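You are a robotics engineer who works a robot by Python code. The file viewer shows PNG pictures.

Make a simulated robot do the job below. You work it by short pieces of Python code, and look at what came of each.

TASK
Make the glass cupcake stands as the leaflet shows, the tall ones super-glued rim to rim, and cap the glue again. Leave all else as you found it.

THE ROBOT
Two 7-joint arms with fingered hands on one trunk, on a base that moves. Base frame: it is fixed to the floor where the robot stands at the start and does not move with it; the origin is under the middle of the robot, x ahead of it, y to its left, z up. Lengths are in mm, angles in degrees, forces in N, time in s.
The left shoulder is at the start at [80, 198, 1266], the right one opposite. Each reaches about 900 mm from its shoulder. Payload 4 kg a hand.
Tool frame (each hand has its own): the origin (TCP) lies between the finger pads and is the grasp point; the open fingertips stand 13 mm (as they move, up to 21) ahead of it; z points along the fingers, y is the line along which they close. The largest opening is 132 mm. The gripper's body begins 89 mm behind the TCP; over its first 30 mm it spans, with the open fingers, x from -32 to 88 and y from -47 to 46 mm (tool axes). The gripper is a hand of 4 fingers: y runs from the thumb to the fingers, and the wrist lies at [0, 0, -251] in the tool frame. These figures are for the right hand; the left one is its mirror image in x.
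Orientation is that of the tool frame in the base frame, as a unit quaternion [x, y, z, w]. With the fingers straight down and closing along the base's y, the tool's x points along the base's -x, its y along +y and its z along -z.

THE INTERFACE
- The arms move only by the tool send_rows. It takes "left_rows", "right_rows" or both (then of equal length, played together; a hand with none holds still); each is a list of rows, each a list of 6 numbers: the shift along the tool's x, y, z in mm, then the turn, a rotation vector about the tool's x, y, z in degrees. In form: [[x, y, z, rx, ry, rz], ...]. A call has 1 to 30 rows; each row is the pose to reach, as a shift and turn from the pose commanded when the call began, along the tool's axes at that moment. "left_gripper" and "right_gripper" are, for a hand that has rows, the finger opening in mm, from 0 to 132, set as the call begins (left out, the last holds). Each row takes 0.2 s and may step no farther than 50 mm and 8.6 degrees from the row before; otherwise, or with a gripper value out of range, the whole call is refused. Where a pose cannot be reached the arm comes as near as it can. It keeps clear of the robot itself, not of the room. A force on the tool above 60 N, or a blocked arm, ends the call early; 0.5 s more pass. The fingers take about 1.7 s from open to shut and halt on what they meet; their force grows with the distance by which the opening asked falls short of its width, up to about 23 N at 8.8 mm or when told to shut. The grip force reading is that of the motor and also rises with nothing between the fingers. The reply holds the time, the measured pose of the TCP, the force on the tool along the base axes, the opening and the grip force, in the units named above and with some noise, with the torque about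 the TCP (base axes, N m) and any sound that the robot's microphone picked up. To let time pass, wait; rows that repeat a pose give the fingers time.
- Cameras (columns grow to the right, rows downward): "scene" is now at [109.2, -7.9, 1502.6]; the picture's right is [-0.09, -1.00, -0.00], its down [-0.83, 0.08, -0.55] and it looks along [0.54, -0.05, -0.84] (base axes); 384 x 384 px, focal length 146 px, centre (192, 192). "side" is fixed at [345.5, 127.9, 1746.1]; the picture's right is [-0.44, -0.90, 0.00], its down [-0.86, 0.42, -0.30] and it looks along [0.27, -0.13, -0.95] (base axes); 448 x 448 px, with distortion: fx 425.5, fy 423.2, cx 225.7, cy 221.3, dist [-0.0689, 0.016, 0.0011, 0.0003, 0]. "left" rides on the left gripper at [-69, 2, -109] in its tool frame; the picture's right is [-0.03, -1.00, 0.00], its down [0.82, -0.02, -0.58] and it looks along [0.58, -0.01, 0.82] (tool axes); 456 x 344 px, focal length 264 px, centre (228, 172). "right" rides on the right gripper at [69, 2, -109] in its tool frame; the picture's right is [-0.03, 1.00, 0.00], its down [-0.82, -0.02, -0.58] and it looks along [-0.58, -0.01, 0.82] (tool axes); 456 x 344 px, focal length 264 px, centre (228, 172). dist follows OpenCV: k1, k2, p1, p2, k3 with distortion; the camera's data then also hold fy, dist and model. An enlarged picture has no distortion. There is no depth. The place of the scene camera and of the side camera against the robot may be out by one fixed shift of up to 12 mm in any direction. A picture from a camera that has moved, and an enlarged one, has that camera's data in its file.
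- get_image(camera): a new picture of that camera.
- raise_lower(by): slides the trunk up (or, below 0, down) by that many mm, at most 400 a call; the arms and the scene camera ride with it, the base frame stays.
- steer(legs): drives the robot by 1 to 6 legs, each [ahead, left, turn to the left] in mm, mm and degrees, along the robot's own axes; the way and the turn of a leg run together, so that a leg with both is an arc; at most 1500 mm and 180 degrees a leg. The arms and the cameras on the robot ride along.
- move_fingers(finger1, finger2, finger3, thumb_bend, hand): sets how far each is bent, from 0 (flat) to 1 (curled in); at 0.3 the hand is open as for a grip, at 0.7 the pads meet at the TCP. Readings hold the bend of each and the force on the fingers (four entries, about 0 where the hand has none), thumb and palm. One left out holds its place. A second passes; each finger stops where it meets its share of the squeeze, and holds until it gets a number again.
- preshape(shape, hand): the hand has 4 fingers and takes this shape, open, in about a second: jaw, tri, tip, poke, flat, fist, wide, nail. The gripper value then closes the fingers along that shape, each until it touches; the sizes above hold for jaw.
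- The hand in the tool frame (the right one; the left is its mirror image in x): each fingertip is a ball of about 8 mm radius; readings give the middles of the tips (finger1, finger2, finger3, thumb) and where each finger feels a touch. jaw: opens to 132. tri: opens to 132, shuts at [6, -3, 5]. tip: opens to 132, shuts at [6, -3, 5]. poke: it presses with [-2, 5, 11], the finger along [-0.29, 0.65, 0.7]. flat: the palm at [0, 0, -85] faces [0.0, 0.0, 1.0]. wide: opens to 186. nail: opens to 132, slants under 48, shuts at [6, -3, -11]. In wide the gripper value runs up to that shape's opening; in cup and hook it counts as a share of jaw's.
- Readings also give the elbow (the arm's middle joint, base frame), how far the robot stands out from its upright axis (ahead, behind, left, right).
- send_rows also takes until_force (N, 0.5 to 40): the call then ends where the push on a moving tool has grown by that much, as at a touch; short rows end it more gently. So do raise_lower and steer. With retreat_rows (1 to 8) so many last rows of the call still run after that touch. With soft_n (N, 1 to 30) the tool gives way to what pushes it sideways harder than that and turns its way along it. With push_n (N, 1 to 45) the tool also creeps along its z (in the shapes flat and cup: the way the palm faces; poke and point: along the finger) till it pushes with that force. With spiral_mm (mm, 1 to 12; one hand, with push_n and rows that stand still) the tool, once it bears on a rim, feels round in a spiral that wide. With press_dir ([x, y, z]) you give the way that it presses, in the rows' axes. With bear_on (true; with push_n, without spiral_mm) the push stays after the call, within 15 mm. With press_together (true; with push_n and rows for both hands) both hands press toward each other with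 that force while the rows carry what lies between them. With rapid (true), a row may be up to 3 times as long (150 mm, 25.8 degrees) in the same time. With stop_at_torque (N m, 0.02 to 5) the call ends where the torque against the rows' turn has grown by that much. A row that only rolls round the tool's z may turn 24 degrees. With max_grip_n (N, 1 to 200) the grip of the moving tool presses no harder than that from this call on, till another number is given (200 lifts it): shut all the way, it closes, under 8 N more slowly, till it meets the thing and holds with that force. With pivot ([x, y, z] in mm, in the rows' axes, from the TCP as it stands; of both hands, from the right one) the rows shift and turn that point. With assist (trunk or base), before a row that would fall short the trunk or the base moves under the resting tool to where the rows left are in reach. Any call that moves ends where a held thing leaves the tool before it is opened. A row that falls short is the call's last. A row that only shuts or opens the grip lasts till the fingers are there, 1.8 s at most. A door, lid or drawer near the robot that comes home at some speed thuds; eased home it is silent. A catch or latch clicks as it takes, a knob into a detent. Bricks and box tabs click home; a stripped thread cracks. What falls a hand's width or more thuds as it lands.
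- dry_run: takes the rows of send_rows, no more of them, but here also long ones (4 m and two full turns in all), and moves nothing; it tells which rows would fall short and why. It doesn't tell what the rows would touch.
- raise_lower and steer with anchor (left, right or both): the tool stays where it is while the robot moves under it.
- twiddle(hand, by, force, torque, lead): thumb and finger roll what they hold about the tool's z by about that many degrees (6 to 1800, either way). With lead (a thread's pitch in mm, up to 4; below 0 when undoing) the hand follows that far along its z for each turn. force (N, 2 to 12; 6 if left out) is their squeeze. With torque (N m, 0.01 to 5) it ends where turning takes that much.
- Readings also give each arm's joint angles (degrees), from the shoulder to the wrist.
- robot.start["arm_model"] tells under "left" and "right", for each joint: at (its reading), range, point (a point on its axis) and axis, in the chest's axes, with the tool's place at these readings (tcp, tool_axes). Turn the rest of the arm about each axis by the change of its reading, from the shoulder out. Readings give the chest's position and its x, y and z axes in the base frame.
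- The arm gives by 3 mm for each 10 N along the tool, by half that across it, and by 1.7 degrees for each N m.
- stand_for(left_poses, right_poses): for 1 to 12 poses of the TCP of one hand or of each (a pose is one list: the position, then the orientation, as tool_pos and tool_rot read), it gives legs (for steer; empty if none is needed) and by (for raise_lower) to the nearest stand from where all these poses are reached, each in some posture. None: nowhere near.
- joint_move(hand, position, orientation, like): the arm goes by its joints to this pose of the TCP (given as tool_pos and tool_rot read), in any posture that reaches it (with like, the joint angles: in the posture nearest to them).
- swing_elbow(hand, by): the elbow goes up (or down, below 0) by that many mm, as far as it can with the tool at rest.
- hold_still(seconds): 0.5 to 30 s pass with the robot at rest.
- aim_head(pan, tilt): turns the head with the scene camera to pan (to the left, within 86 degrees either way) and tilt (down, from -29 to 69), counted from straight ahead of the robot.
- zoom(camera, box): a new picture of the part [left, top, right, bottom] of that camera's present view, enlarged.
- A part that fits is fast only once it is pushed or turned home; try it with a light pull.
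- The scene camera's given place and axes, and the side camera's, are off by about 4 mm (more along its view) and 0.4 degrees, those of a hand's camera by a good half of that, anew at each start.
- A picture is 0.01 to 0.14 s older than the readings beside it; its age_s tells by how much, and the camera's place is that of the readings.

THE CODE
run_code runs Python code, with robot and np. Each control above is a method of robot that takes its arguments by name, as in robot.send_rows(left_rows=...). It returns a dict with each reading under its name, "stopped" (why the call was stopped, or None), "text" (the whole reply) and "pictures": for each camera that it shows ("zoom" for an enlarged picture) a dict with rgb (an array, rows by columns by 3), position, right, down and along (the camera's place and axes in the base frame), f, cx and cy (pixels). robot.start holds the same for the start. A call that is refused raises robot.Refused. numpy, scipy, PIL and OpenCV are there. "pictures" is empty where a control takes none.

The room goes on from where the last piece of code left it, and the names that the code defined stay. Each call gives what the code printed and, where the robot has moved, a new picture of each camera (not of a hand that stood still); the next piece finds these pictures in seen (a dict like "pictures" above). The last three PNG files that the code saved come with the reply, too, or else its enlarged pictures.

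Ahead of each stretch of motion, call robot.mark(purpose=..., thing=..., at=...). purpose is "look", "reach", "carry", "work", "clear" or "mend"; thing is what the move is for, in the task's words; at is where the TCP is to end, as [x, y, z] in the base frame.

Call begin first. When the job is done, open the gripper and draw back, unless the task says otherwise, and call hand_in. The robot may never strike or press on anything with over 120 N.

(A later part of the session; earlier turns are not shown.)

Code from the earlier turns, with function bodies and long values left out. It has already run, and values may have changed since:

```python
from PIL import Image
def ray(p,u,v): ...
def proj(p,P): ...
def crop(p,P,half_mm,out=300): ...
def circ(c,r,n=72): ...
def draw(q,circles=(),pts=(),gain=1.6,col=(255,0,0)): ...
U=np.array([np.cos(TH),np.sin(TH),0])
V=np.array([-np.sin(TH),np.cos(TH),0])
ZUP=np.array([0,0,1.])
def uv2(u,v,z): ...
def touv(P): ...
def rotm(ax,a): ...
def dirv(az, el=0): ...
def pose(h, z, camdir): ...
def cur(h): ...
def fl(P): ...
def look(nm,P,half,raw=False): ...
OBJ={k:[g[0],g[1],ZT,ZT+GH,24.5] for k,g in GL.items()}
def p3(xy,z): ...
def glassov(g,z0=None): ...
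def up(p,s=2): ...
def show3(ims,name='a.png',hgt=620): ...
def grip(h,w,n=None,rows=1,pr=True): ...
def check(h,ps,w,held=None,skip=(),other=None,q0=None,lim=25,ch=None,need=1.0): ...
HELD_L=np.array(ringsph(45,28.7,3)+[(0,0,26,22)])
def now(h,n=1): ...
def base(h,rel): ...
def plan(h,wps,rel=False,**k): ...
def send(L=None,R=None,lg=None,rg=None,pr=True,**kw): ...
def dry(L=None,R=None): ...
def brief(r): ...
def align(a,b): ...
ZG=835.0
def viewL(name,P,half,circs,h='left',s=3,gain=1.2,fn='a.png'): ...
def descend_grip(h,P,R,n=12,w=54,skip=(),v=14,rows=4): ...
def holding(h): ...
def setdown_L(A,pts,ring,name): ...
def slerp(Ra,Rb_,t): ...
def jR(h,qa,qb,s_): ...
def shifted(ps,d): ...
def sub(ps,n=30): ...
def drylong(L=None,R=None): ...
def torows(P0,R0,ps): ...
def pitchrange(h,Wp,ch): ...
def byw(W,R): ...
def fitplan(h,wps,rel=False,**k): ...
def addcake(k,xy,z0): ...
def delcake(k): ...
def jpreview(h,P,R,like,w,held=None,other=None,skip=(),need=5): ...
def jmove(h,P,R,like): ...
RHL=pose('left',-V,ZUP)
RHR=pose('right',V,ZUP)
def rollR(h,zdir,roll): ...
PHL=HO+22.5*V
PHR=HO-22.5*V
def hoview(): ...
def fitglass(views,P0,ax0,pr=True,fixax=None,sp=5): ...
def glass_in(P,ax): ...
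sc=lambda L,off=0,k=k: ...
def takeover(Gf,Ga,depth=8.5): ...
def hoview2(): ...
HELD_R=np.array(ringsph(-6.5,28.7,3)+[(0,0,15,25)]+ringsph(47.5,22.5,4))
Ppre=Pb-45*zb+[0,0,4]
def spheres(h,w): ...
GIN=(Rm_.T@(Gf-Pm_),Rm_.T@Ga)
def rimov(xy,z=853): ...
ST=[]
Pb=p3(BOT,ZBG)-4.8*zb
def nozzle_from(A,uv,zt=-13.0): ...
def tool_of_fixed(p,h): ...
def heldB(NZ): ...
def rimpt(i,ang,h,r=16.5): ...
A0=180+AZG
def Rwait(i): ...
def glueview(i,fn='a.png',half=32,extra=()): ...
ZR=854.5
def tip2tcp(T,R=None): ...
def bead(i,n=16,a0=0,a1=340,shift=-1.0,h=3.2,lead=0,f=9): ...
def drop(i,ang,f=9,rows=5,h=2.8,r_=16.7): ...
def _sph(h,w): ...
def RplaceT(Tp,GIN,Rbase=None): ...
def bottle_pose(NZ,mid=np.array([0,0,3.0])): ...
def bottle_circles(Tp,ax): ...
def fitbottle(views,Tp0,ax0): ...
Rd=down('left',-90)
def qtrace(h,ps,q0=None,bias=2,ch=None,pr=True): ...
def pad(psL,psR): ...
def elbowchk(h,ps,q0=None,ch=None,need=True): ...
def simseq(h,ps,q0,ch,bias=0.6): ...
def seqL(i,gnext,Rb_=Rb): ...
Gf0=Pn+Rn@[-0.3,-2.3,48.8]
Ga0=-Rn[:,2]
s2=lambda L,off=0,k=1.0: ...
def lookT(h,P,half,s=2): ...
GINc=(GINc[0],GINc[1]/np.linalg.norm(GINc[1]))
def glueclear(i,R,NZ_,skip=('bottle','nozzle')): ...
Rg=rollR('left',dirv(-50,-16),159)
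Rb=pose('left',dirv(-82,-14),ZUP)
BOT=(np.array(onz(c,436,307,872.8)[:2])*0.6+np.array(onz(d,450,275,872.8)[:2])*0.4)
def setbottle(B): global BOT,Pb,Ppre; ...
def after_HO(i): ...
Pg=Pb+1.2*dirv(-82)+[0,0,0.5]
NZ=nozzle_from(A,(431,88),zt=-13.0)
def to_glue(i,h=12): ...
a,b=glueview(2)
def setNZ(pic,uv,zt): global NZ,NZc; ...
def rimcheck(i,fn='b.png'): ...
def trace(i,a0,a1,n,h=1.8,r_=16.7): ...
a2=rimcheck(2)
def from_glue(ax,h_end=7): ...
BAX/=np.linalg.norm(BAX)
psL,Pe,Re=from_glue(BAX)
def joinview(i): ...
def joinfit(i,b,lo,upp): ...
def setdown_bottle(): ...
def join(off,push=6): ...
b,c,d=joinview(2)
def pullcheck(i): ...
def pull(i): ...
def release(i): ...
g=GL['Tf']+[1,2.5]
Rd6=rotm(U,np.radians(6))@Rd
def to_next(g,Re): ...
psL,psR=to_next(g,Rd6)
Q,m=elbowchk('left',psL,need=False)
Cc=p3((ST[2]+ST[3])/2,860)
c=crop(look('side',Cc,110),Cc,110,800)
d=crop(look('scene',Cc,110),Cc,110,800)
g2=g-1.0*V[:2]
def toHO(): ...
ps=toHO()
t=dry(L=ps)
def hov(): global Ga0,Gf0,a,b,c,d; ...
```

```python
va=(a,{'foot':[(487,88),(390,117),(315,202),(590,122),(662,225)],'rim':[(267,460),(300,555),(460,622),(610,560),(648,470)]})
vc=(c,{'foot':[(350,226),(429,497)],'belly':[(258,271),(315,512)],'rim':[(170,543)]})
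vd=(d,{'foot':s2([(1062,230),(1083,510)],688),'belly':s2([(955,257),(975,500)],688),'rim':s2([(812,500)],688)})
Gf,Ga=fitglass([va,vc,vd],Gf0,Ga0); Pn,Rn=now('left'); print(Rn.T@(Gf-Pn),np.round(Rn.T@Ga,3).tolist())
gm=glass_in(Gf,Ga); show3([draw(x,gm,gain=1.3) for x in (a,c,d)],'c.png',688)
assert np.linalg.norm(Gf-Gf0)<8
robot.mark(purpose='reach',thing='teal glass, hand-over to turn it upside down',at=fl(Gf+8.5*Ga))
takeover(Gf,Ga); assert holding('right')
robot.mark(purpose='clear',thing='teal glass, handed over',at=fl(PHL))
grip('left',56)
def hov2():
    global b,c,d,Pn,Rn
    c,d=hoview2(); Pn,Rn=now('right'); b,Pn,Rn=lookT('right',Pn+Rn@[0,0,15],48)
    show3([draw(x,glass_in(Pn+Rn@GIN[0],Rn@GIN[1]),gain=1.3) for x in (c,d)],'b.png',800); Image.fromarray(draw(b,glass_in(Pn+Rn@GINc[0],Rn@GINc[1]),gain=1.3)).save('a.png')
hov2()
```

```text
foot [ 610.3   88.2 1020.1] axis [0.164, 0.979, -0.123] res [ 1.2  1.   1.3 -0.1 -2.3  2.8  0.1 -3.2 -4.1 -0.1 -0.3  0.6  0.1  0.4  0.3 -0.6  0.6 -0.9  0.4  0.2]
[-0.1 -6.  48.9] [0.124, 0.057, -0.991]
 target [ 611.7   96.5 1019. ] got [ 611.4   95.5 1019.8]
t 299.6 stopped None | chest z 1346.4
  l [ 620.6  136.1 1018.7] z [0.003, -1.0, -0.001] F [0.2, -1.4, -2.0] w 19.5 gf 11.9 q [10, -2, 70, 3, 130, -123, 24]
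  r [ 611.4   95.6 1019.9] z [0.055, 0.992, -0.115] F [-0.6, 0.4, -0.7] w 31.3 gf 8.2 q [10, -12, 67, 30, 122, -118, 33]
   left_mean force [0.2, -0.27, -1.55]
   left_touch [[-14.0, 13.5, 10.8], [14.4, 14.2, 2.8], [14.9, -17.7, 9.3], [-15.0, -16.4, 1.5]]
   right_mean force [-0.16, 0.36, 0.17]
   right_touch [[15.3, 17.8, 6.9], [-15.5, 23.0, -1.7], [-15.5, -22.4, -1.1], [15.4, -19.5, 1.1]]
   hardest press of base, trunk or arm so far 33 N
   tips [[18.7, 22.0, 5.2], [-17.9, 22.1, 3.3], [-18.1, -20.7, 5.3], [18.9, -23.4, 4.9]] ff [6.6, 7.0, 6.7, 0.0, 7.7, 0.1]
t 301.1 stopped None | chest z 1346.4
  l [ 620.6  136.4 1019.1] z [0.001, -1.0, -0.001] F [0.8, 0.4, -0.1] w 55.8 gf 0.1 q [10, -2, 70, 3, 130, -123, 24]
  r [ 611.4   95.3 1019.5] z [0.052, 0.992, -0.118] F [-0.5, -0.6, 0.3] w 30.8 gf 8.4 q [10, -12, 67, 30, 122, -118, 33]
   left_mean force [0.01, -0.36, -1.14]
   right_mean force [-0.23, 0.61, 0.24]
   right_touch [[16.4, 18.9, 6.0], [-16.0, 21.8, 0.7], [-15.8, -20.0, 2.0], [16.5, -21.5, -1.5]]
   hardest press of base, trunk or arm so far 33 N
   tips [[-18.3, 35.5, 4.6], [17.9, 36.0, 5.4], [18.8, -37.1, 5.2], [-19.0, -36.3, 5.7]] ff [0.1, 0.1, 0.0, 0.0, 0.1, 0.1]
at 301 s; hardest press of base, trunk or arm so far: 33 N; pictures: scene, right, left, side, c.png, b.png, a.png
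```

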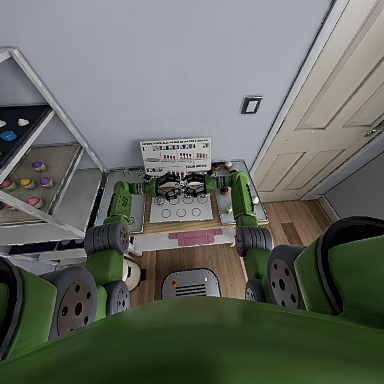

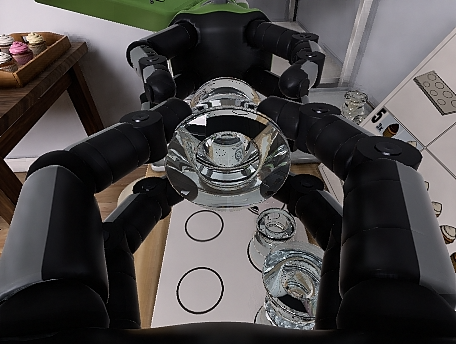

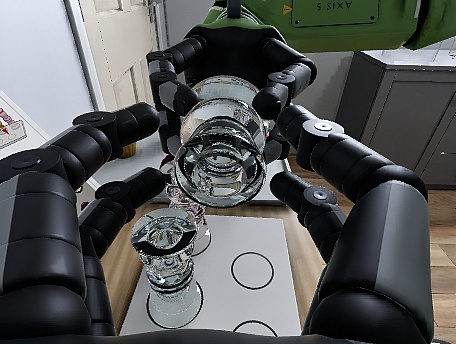

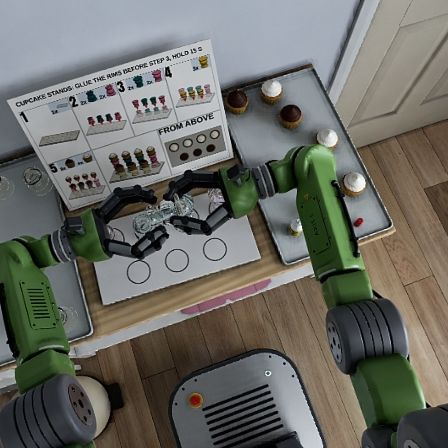

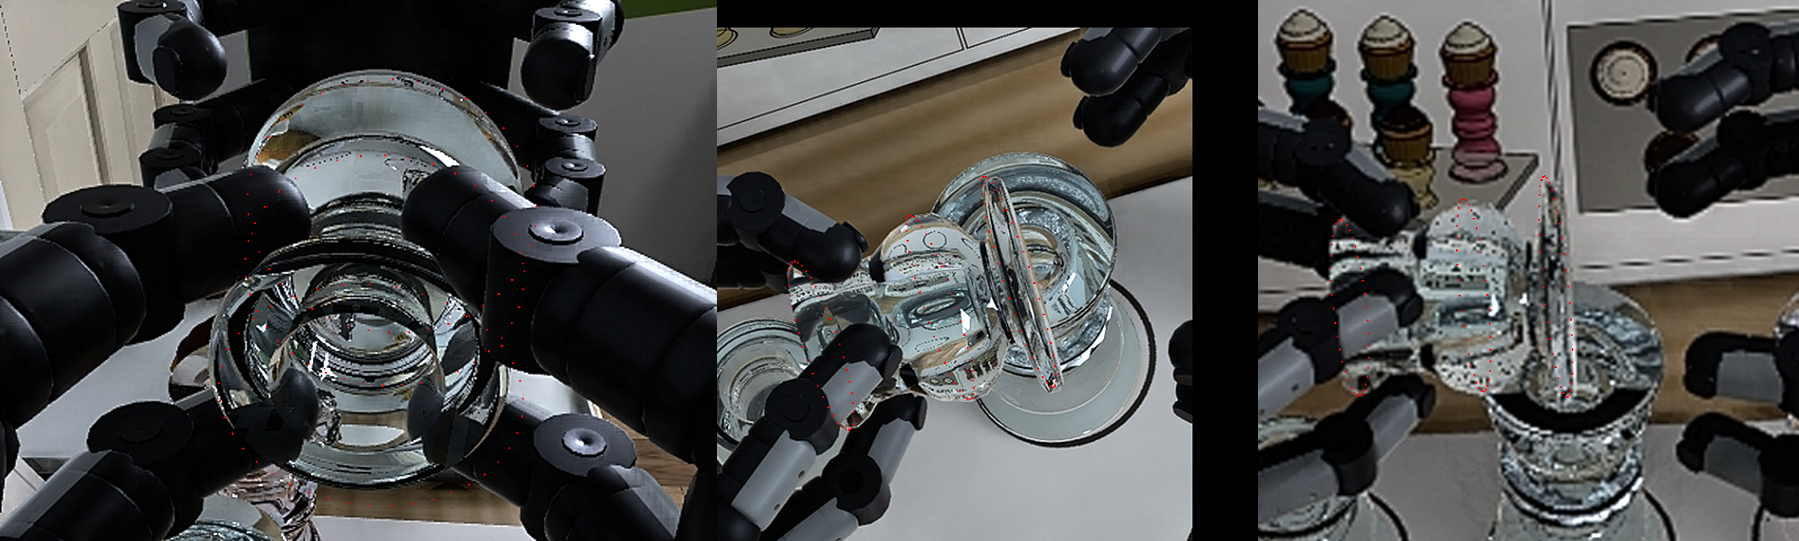

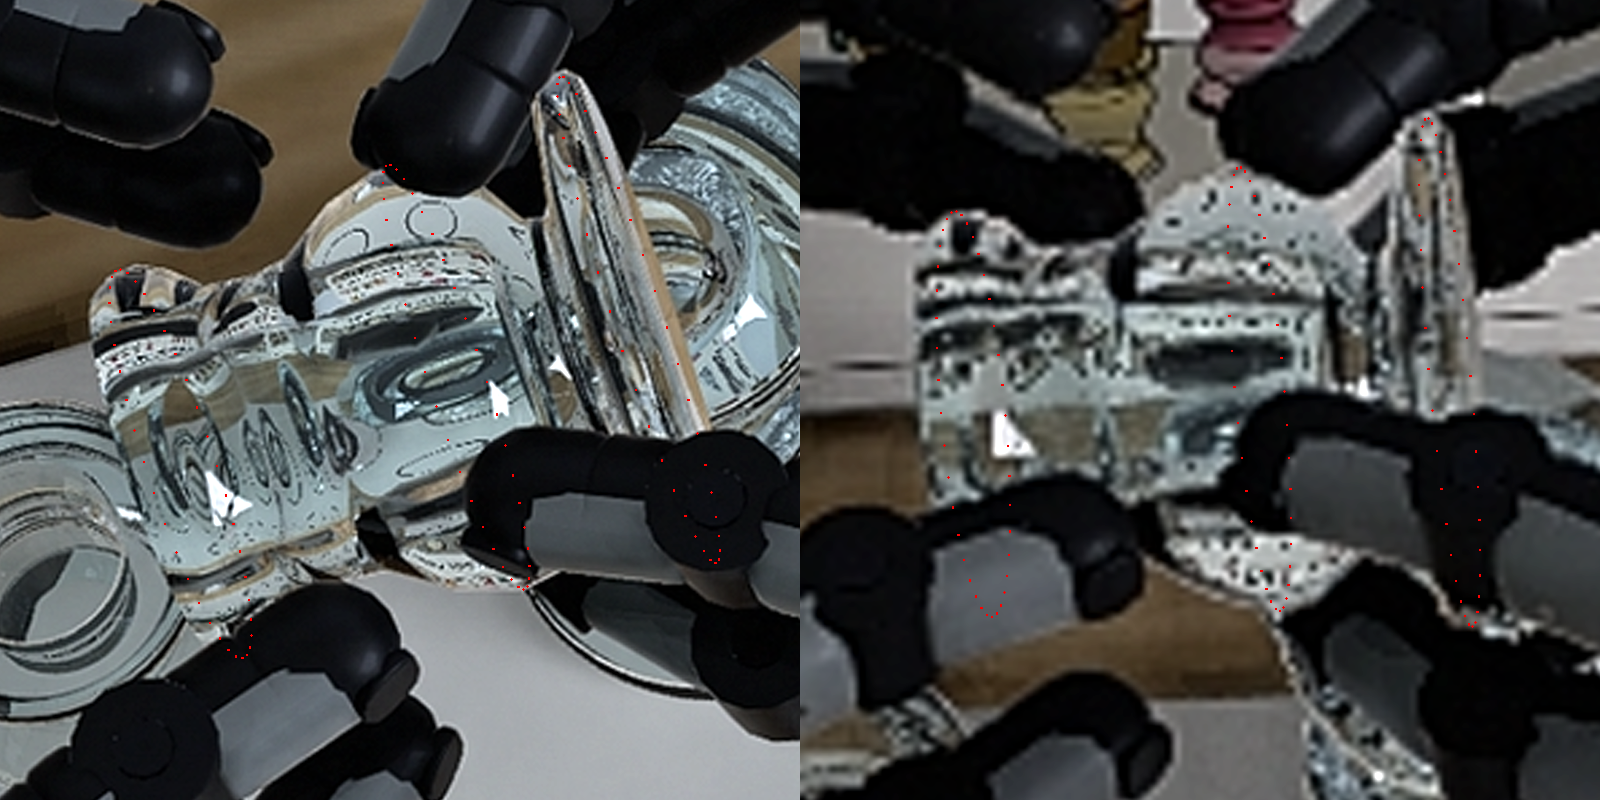

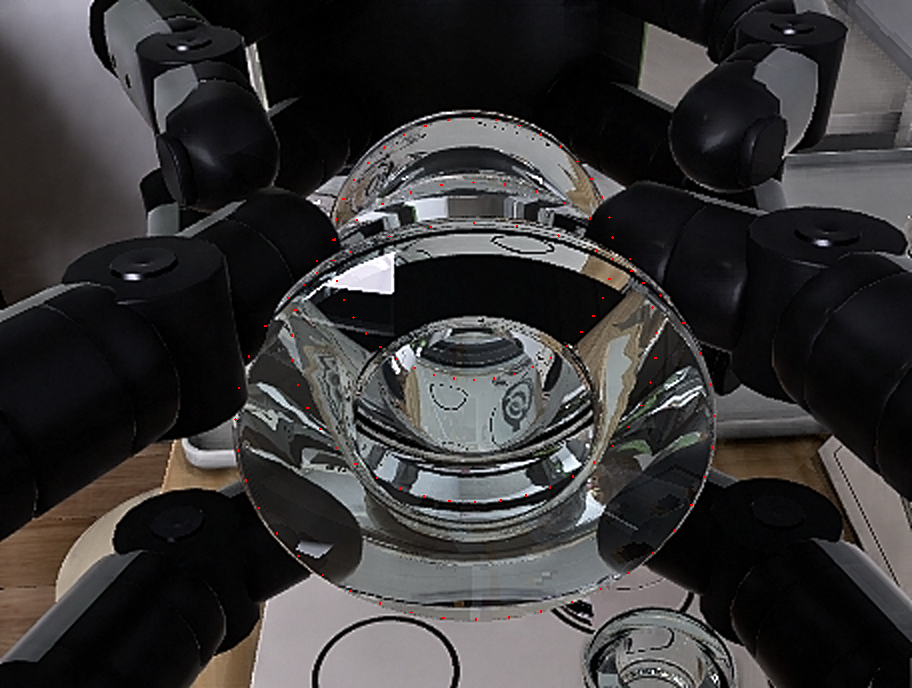

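```python
def setGIN(picks):
    global GINc
    Gb,Ab=fitglass([(b,picks)],Pn+Rn@GINc[0],Rn@GINc[1]); GINc=(Rn.T@(Gb-Pn),Rn.T@Ab); print(GINc[0],np.round(GINc[1],3).tolist())
setGIN({'foot':[(474,220),(233,450),(474,620),(716,450),(290,290),(665,295),(300,563),(660,558)],'rim':[(468,110),(381,143),(560,145),(335,210),(599,205)]})
def measbottle():
    C=p3(BOT,830); c=crop(look('side',C,70),C,70,800); d=crop(look('scene',C,70),C,70,800)
    cs=[circ((*BOT,783.5),13,30),circ((*BOT,836),14.2,30),circ((*BOT,872.8),1.2,6)]
    show3([draw(x,cs,gain=1.3) for x in (c,d)],'b.png',800); return c,d
setbottle(BOT+1.3*U[:2])
psL,psR=after_HO(1)
check('left',psL,52,other=('right',-32,psR),need=3); check('right',psR,32,HELD_R,other=('left',52,psL),need=3)
elbowchk('left',psL); elbowchk('right',psR); t=dry(L=psL,R=psR); assert 'every row' in t
robot.mark(purpose='reach',thing='glue bottle',at=fl(Ppre))
r=send(L=psL,R=psR,lg=52)
cs=[circ((*BOT,783.5),13,30),circ((*BOT,836),14.2,30),circ((*BOT,872.8),1.2,6)]
A=viewL('',p3(BOT,828),55,cs,s=2)
b,Pn,Rn=lookT('right',p3(ST[1],ZR),45); Image.fromarray(draw(b,rimov(ST[1],ZR),gain=1.3)).save('b.png')
```

```text
foot [ 612.3   83.  1017.2] axis [0.14, 0.987, -0.075] res [ 0.  -0.1 -0.2 -0.   0.1 -0.2 -0.1  0.7  0.2 -0.2 -0.1  0.1 -0.1]
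[ -0.9   2.8 -11.8] [0.045, -0.023, 0.999]
 check left 17 rows; ik (0.0, 0.0, 16) q [-27.1   0.5  29.4  35.2 107.6 -61.7  -4.2] {'table': (18.9, 16, 10), 'board': (17.7, 16, 17), 'lips': (9.4, 16, 15), 'T2': (12.4, 7, 16), 'T2f': (7.9, 7, 16), 'otherhand': (5.9, 0, 15)}
 check right 17 rows; ik (0.0, 0.0, 16) q [ -13.3   12.8   70.6   28.9   69.7 -136.4   71. ] {'otherhand': (5.9, 0, 38)}
    left minJ2 -14 at 10; trunk margin 30 at 8 [44.0, 198.0, -164.0] |J6|min 62 end [-27, -1, 46, 13, 113, -62, -13]
    right minJ2 -11 at 0; trunk margin 26 at 0 [47.0, 191.0, -165.0] |J6|min 118 end [-13, 12, 75, 23, 67, -133, 68]
 dry: every row is in reach
t 305.0 stopped None | chest z 1342.4
  l [525.  -90.3 827.5] z [0.132, -0.961, -0.244] F [-0.4, 0.8, 0.2] w 51.4 gf 0.1 q [-27, -3, 46, 16, 112, -62, -11]
  r [ 669.5  105.7 1042.1] z [0.001, 0.309, -0.951] F [-0.2, -0.6, -0.3] w 31.5 gf 12.3 q [-13, 12, 76, 23, 68, -134, 69]
   right_touch [[16.4, 18.5, 6.0], [-16.6, 23.6, -0.3], [-16.3, -20.5, 4.8], [15.2, -19.4, -0.4]]
   hardest press of base, trunk or arm so far 33 N
at 305 s; hardest press of base, trunk or arm so far: 33 N; pictures: scene, right, left, side, a.png, b.png
```

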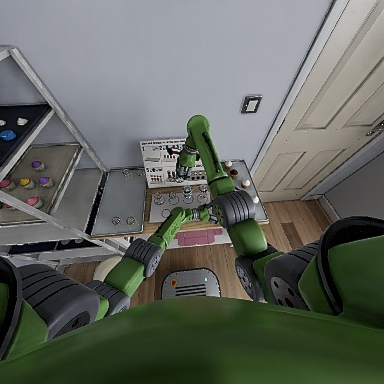

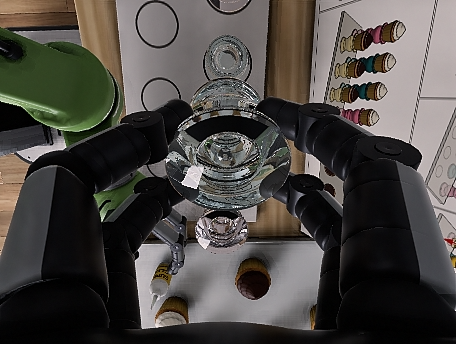

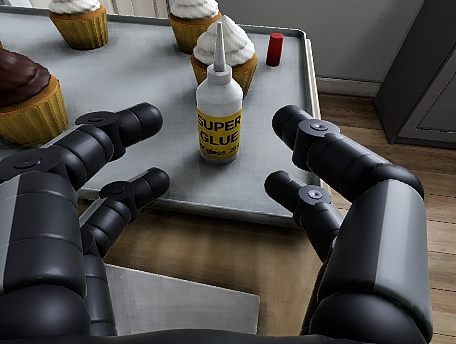

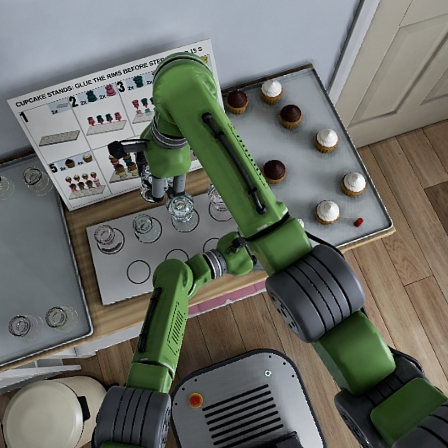

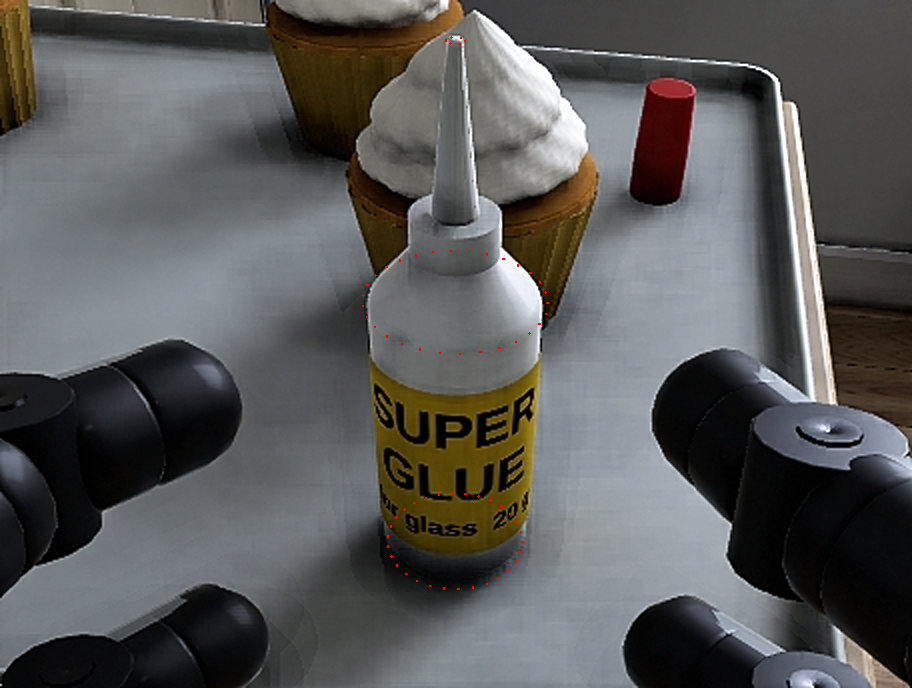

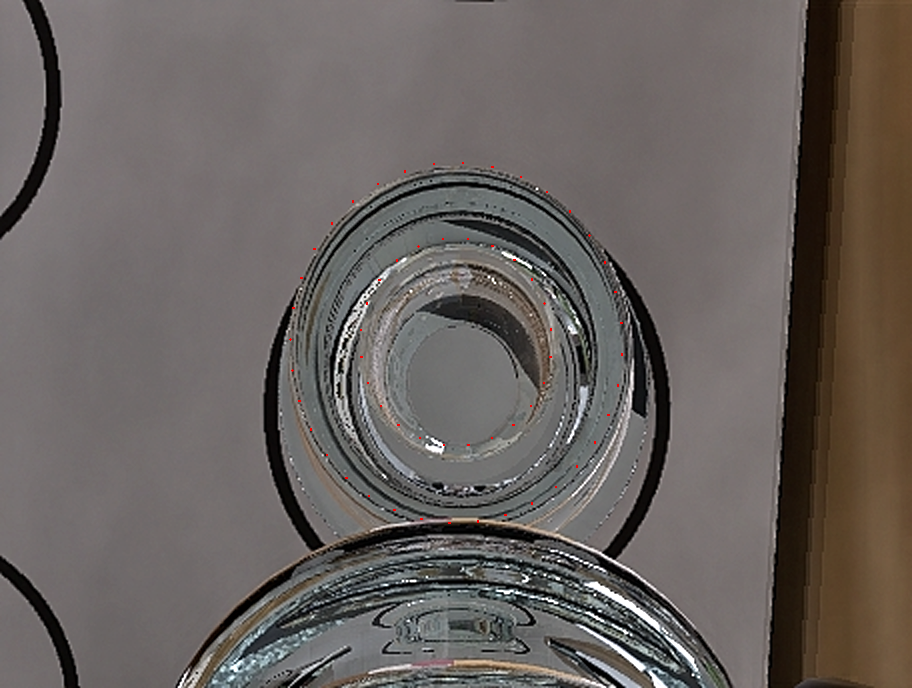

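```python
def grip_bottle():
    global Pg,A,NZ,Pn,Rn
    Pg=Pb+0.3*dirv(-82)+[0,0,0.8]
    ps=plan('left',[(Pg,Rb,13)]); check('left',ps,52,skip=('bottle','nozzle'),other=('right',-32,[cur('right')]),need=2)
    robot.mark(purpose='reach',thing='glue bottle',at=fl(Pg))
    send(L=ps,pr=False); grip('left',0,3.5,rows=6)
    A,Pn,Rn=lookT('left',p3(BOT,838),55); Tp=p3(BOT,872.8); NZ=Rn.T@(Tp-Pn); print('NZ',NZ)
    Image.fromarray(draw(A,cs,[Tp],gain=1.2)).save('a.png')
grip_bottle()
def to_glue(i,h=12):
    P0,R0=base('left',False); Pe=tip2tcp(rimpt(i,A0,h))
    m1=P0+[0,0,75]+25*V; m2=Pe+[0,0,24]-58*U+4*V; mm=(m1+m2)/2+[0,0,14]; mm+=(min(touv(mm)[0],560)-touv(mm)[0])*U
    return fitplan('left',[(P0+[0,0,28],R0,14),(m1,rollR('left',dirv(-80,-15),30),25),(mm,rollR('left',dirv(-72,-16),85),40),(m2,rollR('left',dirv(-62,-16),135),40),(Pe+[0,0,9],Rg,20),(Pe,Rg,8)])
NZc=NZ.copy()
ps=to_glue(1); check('left',ps,22,heldB(NZ),skip=('bottle','nozzle'),other=('right',-32,[cur('right')]),need=None); Q,m=elbowchk('left',ps,need=False); print(np.round(m)); t=dry(L=ps)
print(glueclear(1,Rg,NZ))
```

```text
check left 6 rows; ik (0.0, 0.0, 5) q [-32.3  11.5  23.2  25.2 113.1 -56.7 -13. ] {'table': (4.8, 5, 10), 'board': (12.8, 5, 19), 'lips': (4.0, 3, 16)}
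t 309.6 stopped None | chest z 1338.8
  l [ 528.6 -135.5  814.2] z [0.129, -0.961, -0.243] F [0.8, 0.1, 0.2] w 20.3 gf 3.5 q [-32, 10, 32, 15, 116, -58, -16]
  r [ 669.2  105.3 1042.5] z [0.001, 0.309, -0.951] F [0.5, -0.5, -2.2] w 31.5 gf 11.9 q [-13, 12, 76, 22, 68, -134, 69]
   left_mean force [-0.06, -0.13, 0.35]
   left_touch [[-18.3, 14.1, 3.2], [17.3, 14.1, 6.7], [19.2, -12.7, 6.0], [-17.3, -11.3, 5.7]]
   right_mean force [0.1, 0.08, -1.77]
   right_touch [[15.9, 18.4, 5.2], [-17.4, 22.6, -0.3], [-16.5, -19.9, 4.2], [16.3, -19.5, -0.5]]
   hardest press of base, trunk or arm so far 33 N
   tips [[-18.3, 20.8, 4.9], [18.2, 20.1, 5.2], [17.7, -19.5, 5.5], [-19.2, -17.4, 6.0]] ff [3.7, 3.0, 2.6, 0.1, 4.3, 0.0]
NZ [-56.   -1.8 -11.8]
 check left 24 rows; ik (0.0, 0.0, 23) q [   8.2   -9.    26.1   72.2   91.1  -70.  -130.8] {'table': (5.0, 0, 27), 'board': (16.3, 0, 19), 'lips': (8.2, 0, 12), 'B1': (11.7, 23, 32), 'T2': (16.3, 14, 10), 'T2f': (11.8, 14, 10)}
    left minJ2 -32 at 13; trunk margin -5 at 17 [7.0, 184.0, -151.0] |J6|min 56 end [8, -17, 45, 57, 93, -68, -136]
[50. 51. 51. 51. 51. 51. 49. 46. 41. 35. 28. 20. 13.  6.  1. -3. -5. -5. -2.  2.  8. 13. 15. 15.]
 dry: every row is in reach
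(13.0, 'T2f', 6)
at 310 s; hardest press of base, trunk or arm so far: 33 N; pictures: scene, left, side, a.png
```

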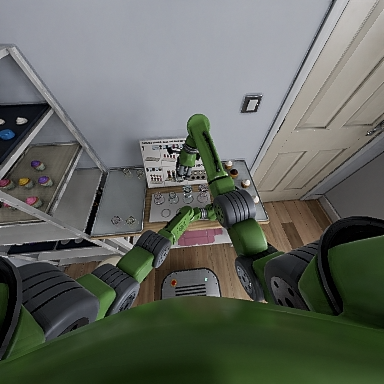

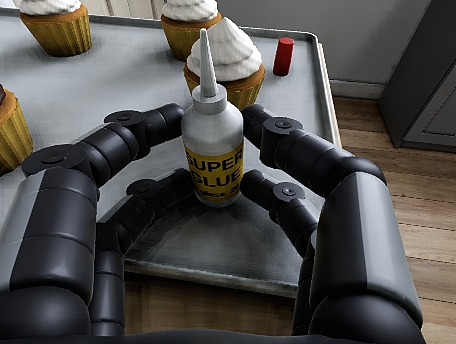

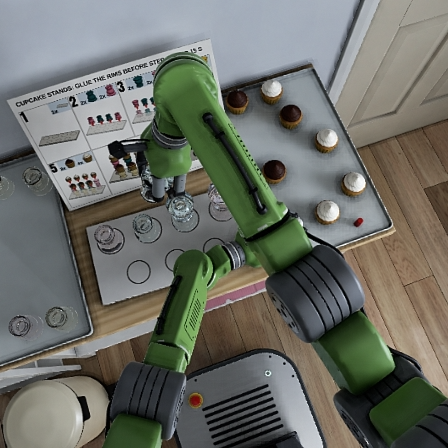

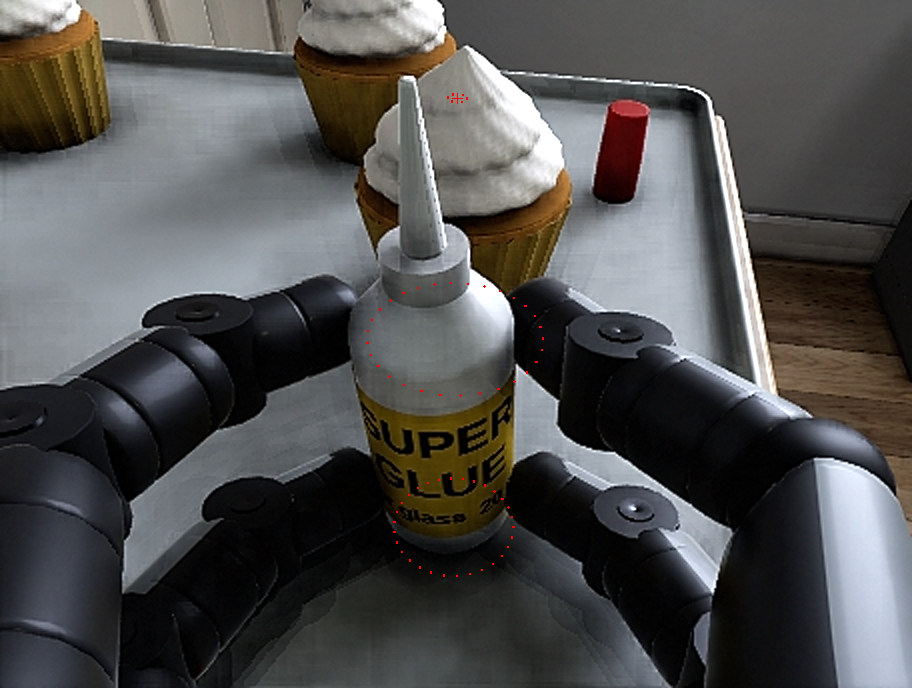

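```python
NZ=nozzle_from(A,(407,78),zt=-11.5); NZc=NZ.copy(); print(NZ)
def glue_wps(i,Pe,Pb_,azm=-90,az2=-74,um=560,du=52):
    m1=Pb_+[0,0,75]+25*V; m2=Pe+[0,0,26]-du*U+4*V; mm=(m1+m2)/2+[0,0,14]; mm+=(min(touv(mm)[0],um)-touv(mm)[0])*U
    return [(m1,rollR('left',dirv(-84,-15),30),25),(mm,rollR('left',dirv(azm,-16),85),40),(m2,rollR('left',dirv(az2,-16),130),40)]
def to_glue(i,h=12,**k):
    P0,R0=base('left',False); Pe=tip2tcp(rimpt(i,A0,h))
    return fitplan('left',[(P0+[0,0,28],R0,14)]+glue_wps(i,Pe,P0,**k)+[(Pe+[0,0,9],Rg,20),(Pe,Rg,8)])
for kw in (dict(),dict(az2=-80),dict(az2=-80,azm=-95,du=46),dict(az2=-70,azm=-90,um=566,du=40)):
    ps=to_glue(1,**kw); check('left',ps,22,heldB(NZ),skip=('bottle','nozzle'),other=('right',-32,[cur('right')]),need=None); Q,m=elbowchk('left',ps,need=False)
```

```text
[-58.    4.4 -11.5]
 check left 28 rows; ik (0.0, 0.0, 27) q [   8.8   -7.4   24.7   72.    91.4  -70.7 -130.8] {'table': (5.1, 0, 27), 'board': (16.3, 0, 19), 'lips': (8.2, 0, 12), 'B1': (11.7, 27, 32), 'T2': (9.2, 17, 10), 'T2f': (5.0, 17, 10), 'otherhand': (22.5, 18, 16)}
    left minJ2 -15 at 25; trunk margin 19 at 24 [37.0, 190.0, -162.0] |J6|min 57 end [9, -14, 41, 59, 93, -69, -135]
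 check left 29 rows; ik (0.0, 0.0, 28) q [   8.8   -7.2   24.3   72.3   91.4  -70.7 -130.7] {'table': (4.9, 0, 27), 'board': (16.2, 0, 19), 'lips': (8.0, 0, 12), 'B1': (11.7, 28, 32), 'T2': (9.0, 17, 10), 'T2f': (4.6, 17, 10), 'otherhand': (23.8, 18, 16)}
    left minJ2 -14 at 26; trunk margin 20 at 26 [37.0, 191.0, -163.0] |J6|min 57 end [9, -14, 41, 59, 93, -69, -135]
 check left 29 rows; ik (0.0, 0.0, 28) q [   8.8   -7.    23.9   72.6   91.4  -70.8 -130.6] {'table': (5.0, 0, 27), 'board': (16.3, 0, 19), 'lips': (8.1, 0, 12), 'B1': (11.7, 28, 32), 'T2': (7.1, 17, 10), 'T2f': (2.8, 17, 10), 'otherhand': (21.6, 19, 16)}
    left minJ2 -14 at 26; trunk margin 20 at 26 [38.0, 191.0, -163.0] |J6|min 57 end [9, -14, 40, 60, 93, -70, -135]
 check left 28 rows; ik (0.0, 0.0, 27) q [   8.8   -7.3   24.6   72.2   91.4  -70.7 -130.7] {'table': (5.0, 0, 27), 'board': (16.3, 0, 19), 'lips': (8.1, 0, 12), 'B1': (11.7, 27, 32), 'T3f': (24.5, 9, 17), 'T2': (2.3, 17, 10), 'T2f': (-1.7, 17, 10), 'otherhand': (15.7, 18, 16)}
    left minJ2 -15 at 25; trunk margin 19 at 24 [37.0, 190.0, -162.0] |J6|min 57 end [9, -14, 41, 59, 93, -69, -135]
at 310 s; hardest press of base, trunk or arm so far: 33 N; pictures: none, as the robot has not moved
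```

```python
GK=dict(az2=-77,azm=-90,um=552,du=64)
ps=to_glue(1,**GK); check('left',ps,22,heldB(NZ),skip=('bottle','nozzle'),other=('right',-32,[cur('right')]),need=4); elbowchk('left',ps); t=dry(L=ps); assert 'every row' in t
robot.mark(purpose='carry',thing='glue bottle to the rim of the second teal glass',at=fl(ps[-1][0]))
r=send(L=ps); assert holding('left')
def gluehover(i):
    global a2
    Pn,Rn=now('left'); Tp=Pn+Rn@NZ; C=p3(ST[i],ZR)
    a2=up(look('left',C+[0,0,5],24),2)
    Image.fromarray(draw(a2,[circ((*ST[i],ZR),20.5,60),circ((*ST[i],ZR-3.5),22.5,60)],[Tp],gain=1.4)).save('a.png')
    c=crop(look('side',Tp,45),Tp,45,700); d=crop(look('scene',Tp,45),Tp,45,700); show3([draw(x,rimov(ST[i],ZR),[Tp],gain=1.3) for x in (c,d)],'b.png',700); print('tip rel',touv(Tp-C)); return c,d
c,d=gluehover(1)
```

```text
check left 28 rows; ik (0.0, 0.0, 27) q [   8.8   -7.4   24.9   71.9   91.4  -70.7 -130.8] {'table': (5.1, 0, 27), 'board': (16.4, 0, 19), 'lips': (8.2, 0, 12), 'B1': (11.7, 27, 32), 'T2': (17.5, 17, 10), 'T2f': (13.2, 17, 10)}
    left minJ2 -15 at 14; trunk margin 18 at 24 [37.0, 190.0, -162.0] |J6|min 57 end [9, -14, 41, 59, 93, -69, -135]
 dry: every row is in reach
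t 315.9 stopped None | chest z 1341.4
  l [704.6 176.4 914.8] z [0.619, -0.735, -0.277] F [-0.3, -0.2, -1.3] w 20.2 gf 4.0 q [9, -13, 38, 61, 93, -70, -134]
  r [ 669.3  106.1 1042.5] z [-0.0, 0.308, -0.951] F [0.7, -0.5, -1.1] w 31.5 gf 12.0 q [-13, 12, 76, 22, 68, -134, 69]
   left_touch [[-17.9, 16.3, 3.1], [18.7, 14.2, 6.7], [18.8, -12.6, 6.1], [-18.2, -10.8, 5.2]]
   right_touch [[15.7, 19.5, 6.3], [-16.3, 21.6, 0.3], [-16.7, -20.3, 3.6], [16.5, -20.3, -1.3]]
   hardest press of base, trunk or arm so far 33 N
tip rel [-7.4 13.  11.5]
at 316 s; hardest press of base, trunk or arm so far: 33 N; pictures: scene, left, side, a.png, b.png
```

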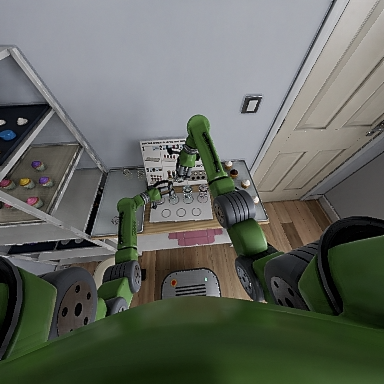

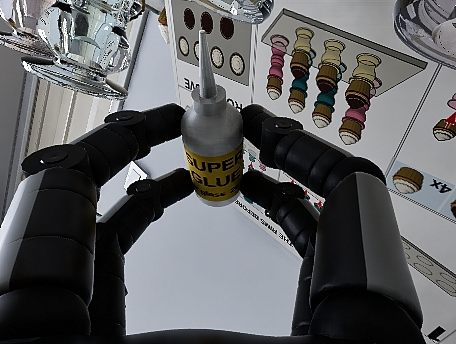

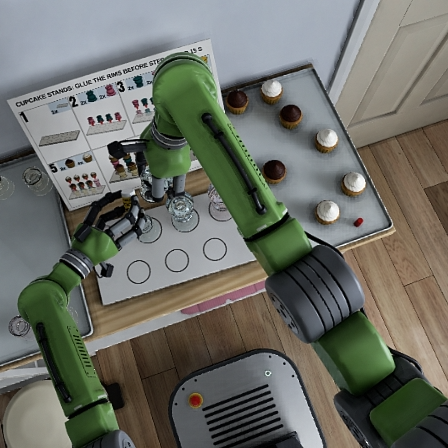

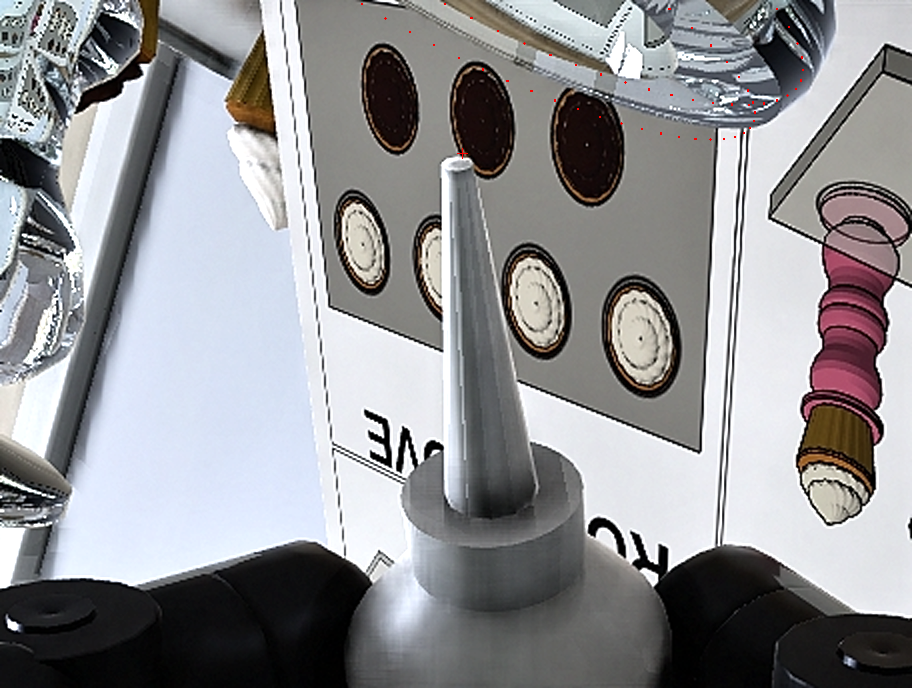

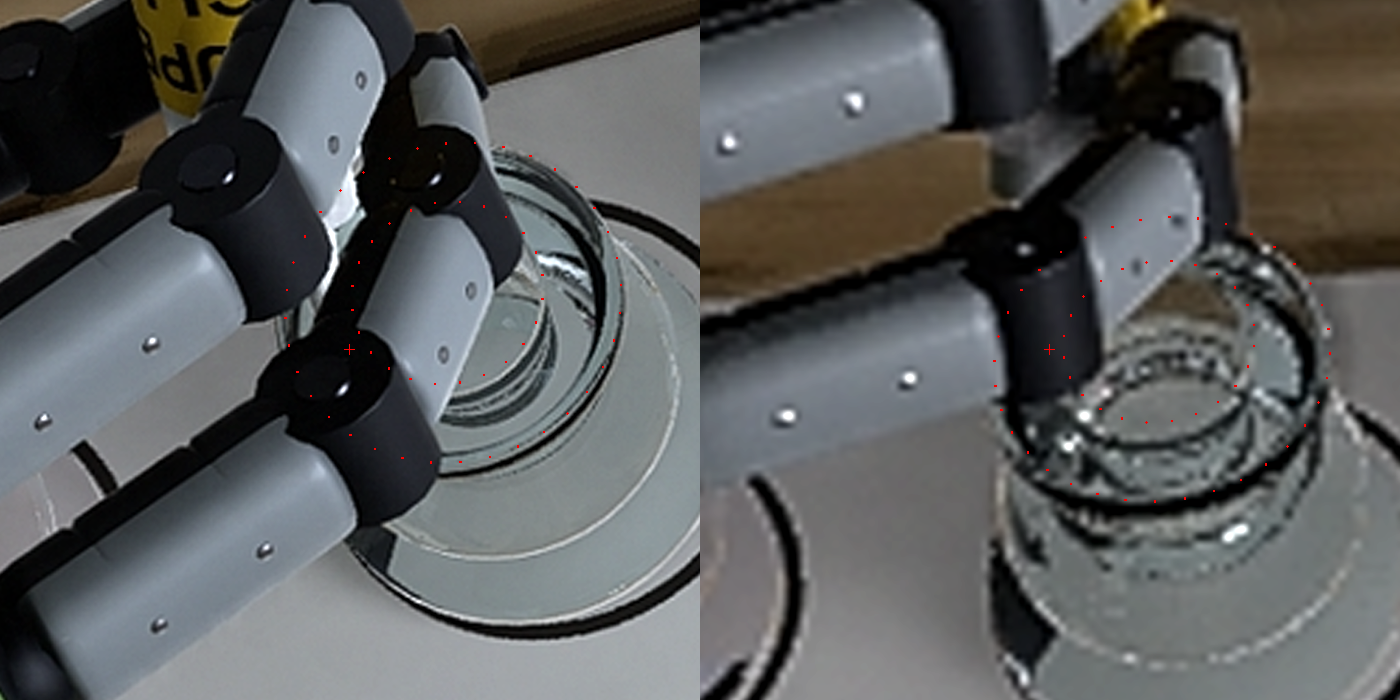

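```python
ROFF=np.zeros(3)
def rimpt(i,ang,h,r=16.5): return p3(ST[i],ZR+h)+r*dirv(ang)+ROFF
def setROFF(i,pic,du,dv):
    global ROFF
    C=p3(ST[i],ZR); u_,v_=proj(pic,C)[0]; o,d_=ray(pic,u_+du,v_+dv); ROFF=o+d_*np.linalg.norm(C-o)/np.linalg.norm(d_)-C; print('ROFF',touv(ROFF))
setROFF(1,a2,20,-13); setNZ(a2,(457,164),-11.8)
Image.fromarray(draw(a2,[circ(p3(ST[1],ZR)+ROFF,20.5,60),circ(p3(ST[1],ZR-3.5)+ROFF,22.5,60)],gain=1.4)).save('a.png')
ps=plan('left',[(tip2tcp(rimpt(1,A0,1.9,16.7)),Rg,5)],W=1)
robot.mark(purpose='work',thing='super glue on the rim of the second teal glass',at=fl(ps[-1][0]))
r=send(L=ps); a3=rimcheck(1)
```

```text
ROFF [ 0.6  0.8 -1.2]
NZ [-57.5   4.7 -11.8] NZc [-57.3   4.4 -10.1]
t 317.0 stopped None | chest z 1341.4
  l [704.6 178.3 902.1] z [0.617, -0.739, -0.271] F [0.1, -0.5, 0.2] w 19.3 gf 3.9 q [9, -12, 36, 60, 94, -69, -137]
  r [ 669.4  106.1 1042.5] z [-0.0, 0.308, -0.951] F [0.3, 0.5, -1.2] w 31.4 gf 12.1 q [-13, 12, 76, 22, 68, -134, 69]
   left_touch [[-18.5, 15.2, 4.1], [17.9, 12.2, 6.3], [18.2, -12.8, 6.4], [-17.7, -11.1, 5.6]]
   right_touch [[15.8, 19.0, 6.1], [-17.0, 23.2, 0.3], [-16.4, -20.2, 3.8], [16.1, -21.3, -2.7]]
   hardest press of base, trunk or arm so far 33 N
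tip rel [-6.9 15.  -0. ] r 16.5
at 317 s; hardest press of base, trunk or arm so far: 33 N; pictures: scene, left, side, a.png, b.png
```

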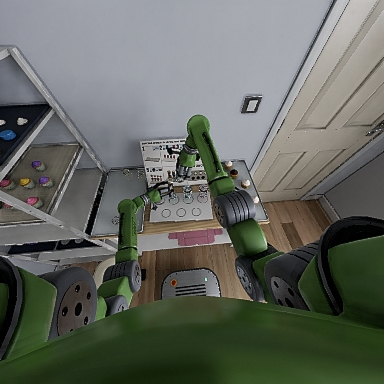

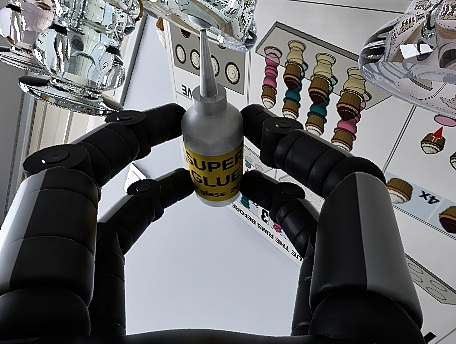

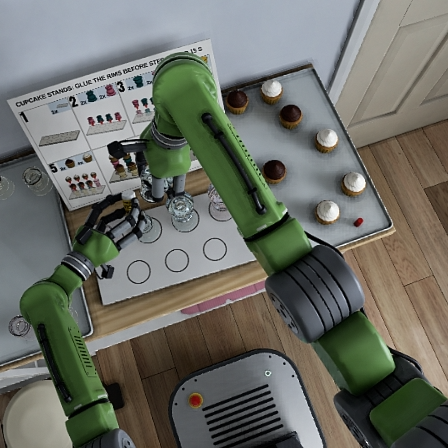

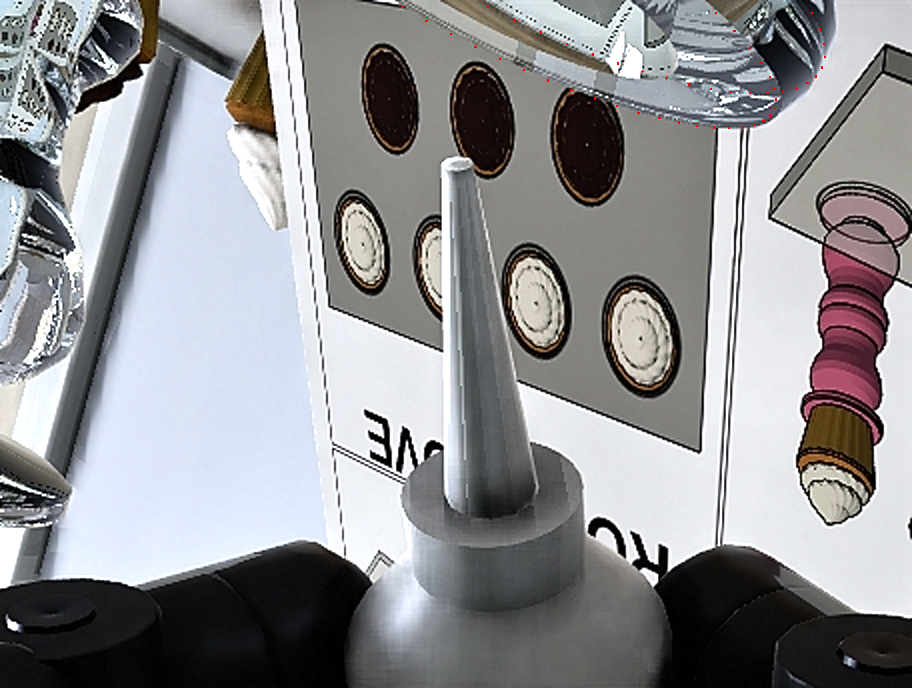

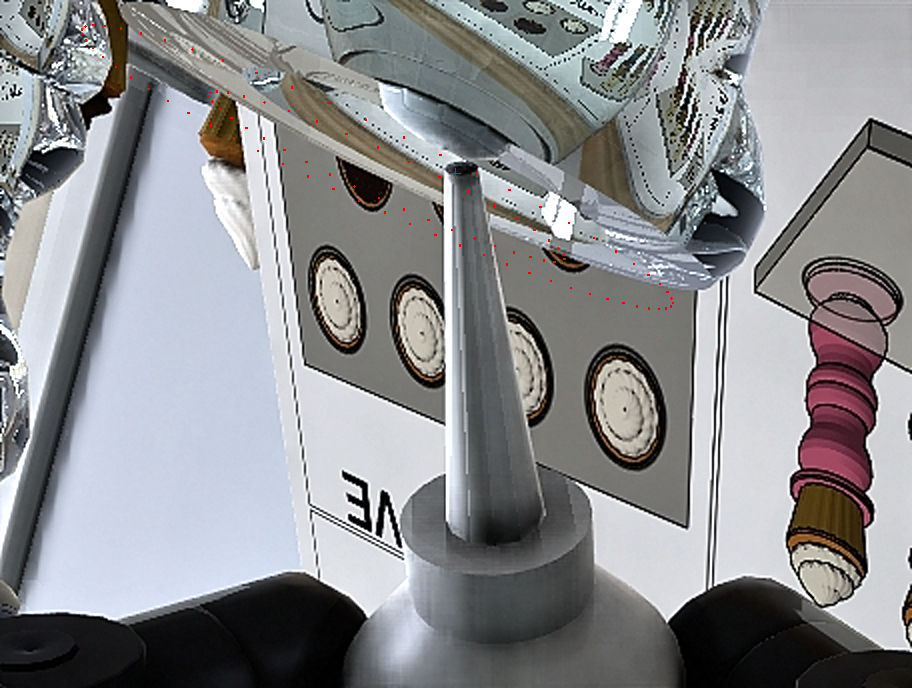

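```python
robot.mark(purpose='work',thing='super glue round the rim of the second teal glass',at=fl(tip2tcp(rimpt(1,A0+350,1.8))))
r=trace(1,A0,A0+350,23); a3=rimcheck(1)
def from_glue(i,ax,h_end=7,**k):
    P0,R0=base('left',False)
    Re=align(Rb@ax,ZUP)@Rb; Pe=Pg+[0,0,h_end]
    w=glue_wps(i,P0+[0,0,8],Pe-[0,0,h_end],**k)[::-1]; w=[(w[0][0],w[0][1],30),(w[1][0],w[1][1],40),(w[2][0],w[2][1],40)]
    return fitplan('left',[(P0+[0,0,17],R0,7)]+w+[(Pe+[0,0,16],Re,25),(Pe,Re,10)]),Pe,Re
def back_and_hover(i,lat):
    global BAX,psL,psR,Pe
    BAX=Rb.T@ZUP+[0,lat,-0.01]; BAX/=np.linalg.norm(BAX)
    psL,Pe,Re=from_glue(i,BAX,**GK)
    Ph,Rh=RplaceT(p3(ST[i],ZR+12),GINc); print(Ph)
    PR0,RR0=base('right',False)
    psR=fitplan('right',[(Ph+[0,0,62],Rh,16),(Ph,Rh,11)]); psR=[(PR0,RR0)]*(len(psL)-len(psR))+psR
    psL,psR=pad(psL,psR); print(len(psL))
    check('left',psL,22,heldB(NZ),skip=('bottle','nozzle'),other=('right',-32,psR),need=None); check('right',psR,32,HELD_R,other=('left',22,psL),need=None)
    elbowchk('left',psL); elbowchk('right',psR); return dry(L=psL,R=psR)
back_and_hover(1,0.06)
```

```text
check left 23 rows; ik (0.0, 0.0, 22) q [   9.3   -4.6   20.3   71.7   92.5  -70.5 -133.2] {'B1': (13.7, 0, 30), 'B0': (16.4, 0, 2), 'T2': (23.9, 9, 6), 'T2f': (19.9, 9, 6)}
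t 322.1 stopped None | chest z 1341.4
  l [706.2 178.7 903.4] z [0.618, -0.738, -0.272] F [0.0, 0.3, -0.5] w 19.3 gf 3.7 q [9, -11, 35, 60, 94, -70, -137]
  r [ 669.3  106.  1042.5] z [-0.003, 0.308, -0.952] F [0.6, 0.0, -2.4] w 31.4 gf 12.5 q [-13, 12, 76, 22, 68, -134, 69]
   left_touch [[-18.1, 14.8, 3.3], [17.5, 13.0, 6.3], [17.9, -12.8, 6.2], [-18.4, -11.3, 5.0]]
   right_touch [[16.3, 18.3, 6.6], [-16.9, 23.4, -0.9], [-16.1, -19.9, 4.6], [16.5, -21.6, -1.2]]
   hardest press of base, trunk or arm so far 33 N
tip rel [-5.4 16.2  0.2] r 17.1
[674.3 169.2 914.9]
26
 check left 26 rows; ik (0.0, 0.0, 25) q [-32.7   8.7  22.7  32.7 108.6 -54.6 -11.1] {'table': (8.4, 25, 27), 'board': (19.5, 25, 14), 'lips': (9.3, 25, 12), 'B1': (2.5, 0, 32), 'B0': (18.1, 0, 2), 'T2': (18.7, 10, 10), 'T2f': (14.2, 10, 10)}
 check right 26 rows; ik (0.0, 0.0, 25) q [ -29.    26.3   42.8   27.9   37.9 -119.9   69.6] {'B1': (8.1, 25, 43)}
    left minJ2 -14 at 13; trunk margin 24 at 3 [44.0, 191.0, -164.0] |J6|min 55 end [-33, 7, 33, 20, 113, -55, -16]
    right minJ2 12 at 0; trunk margin 53 at 21 [142.0, 162.0, -151.0] |J6|min 117 end [-29, 26, 46, 23, 37, -117, 68]
 dry: every row is in reach
at 322 s; hardest press of base, trunk or arm so far: 33 N; pictures: scene, side, b.png
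```

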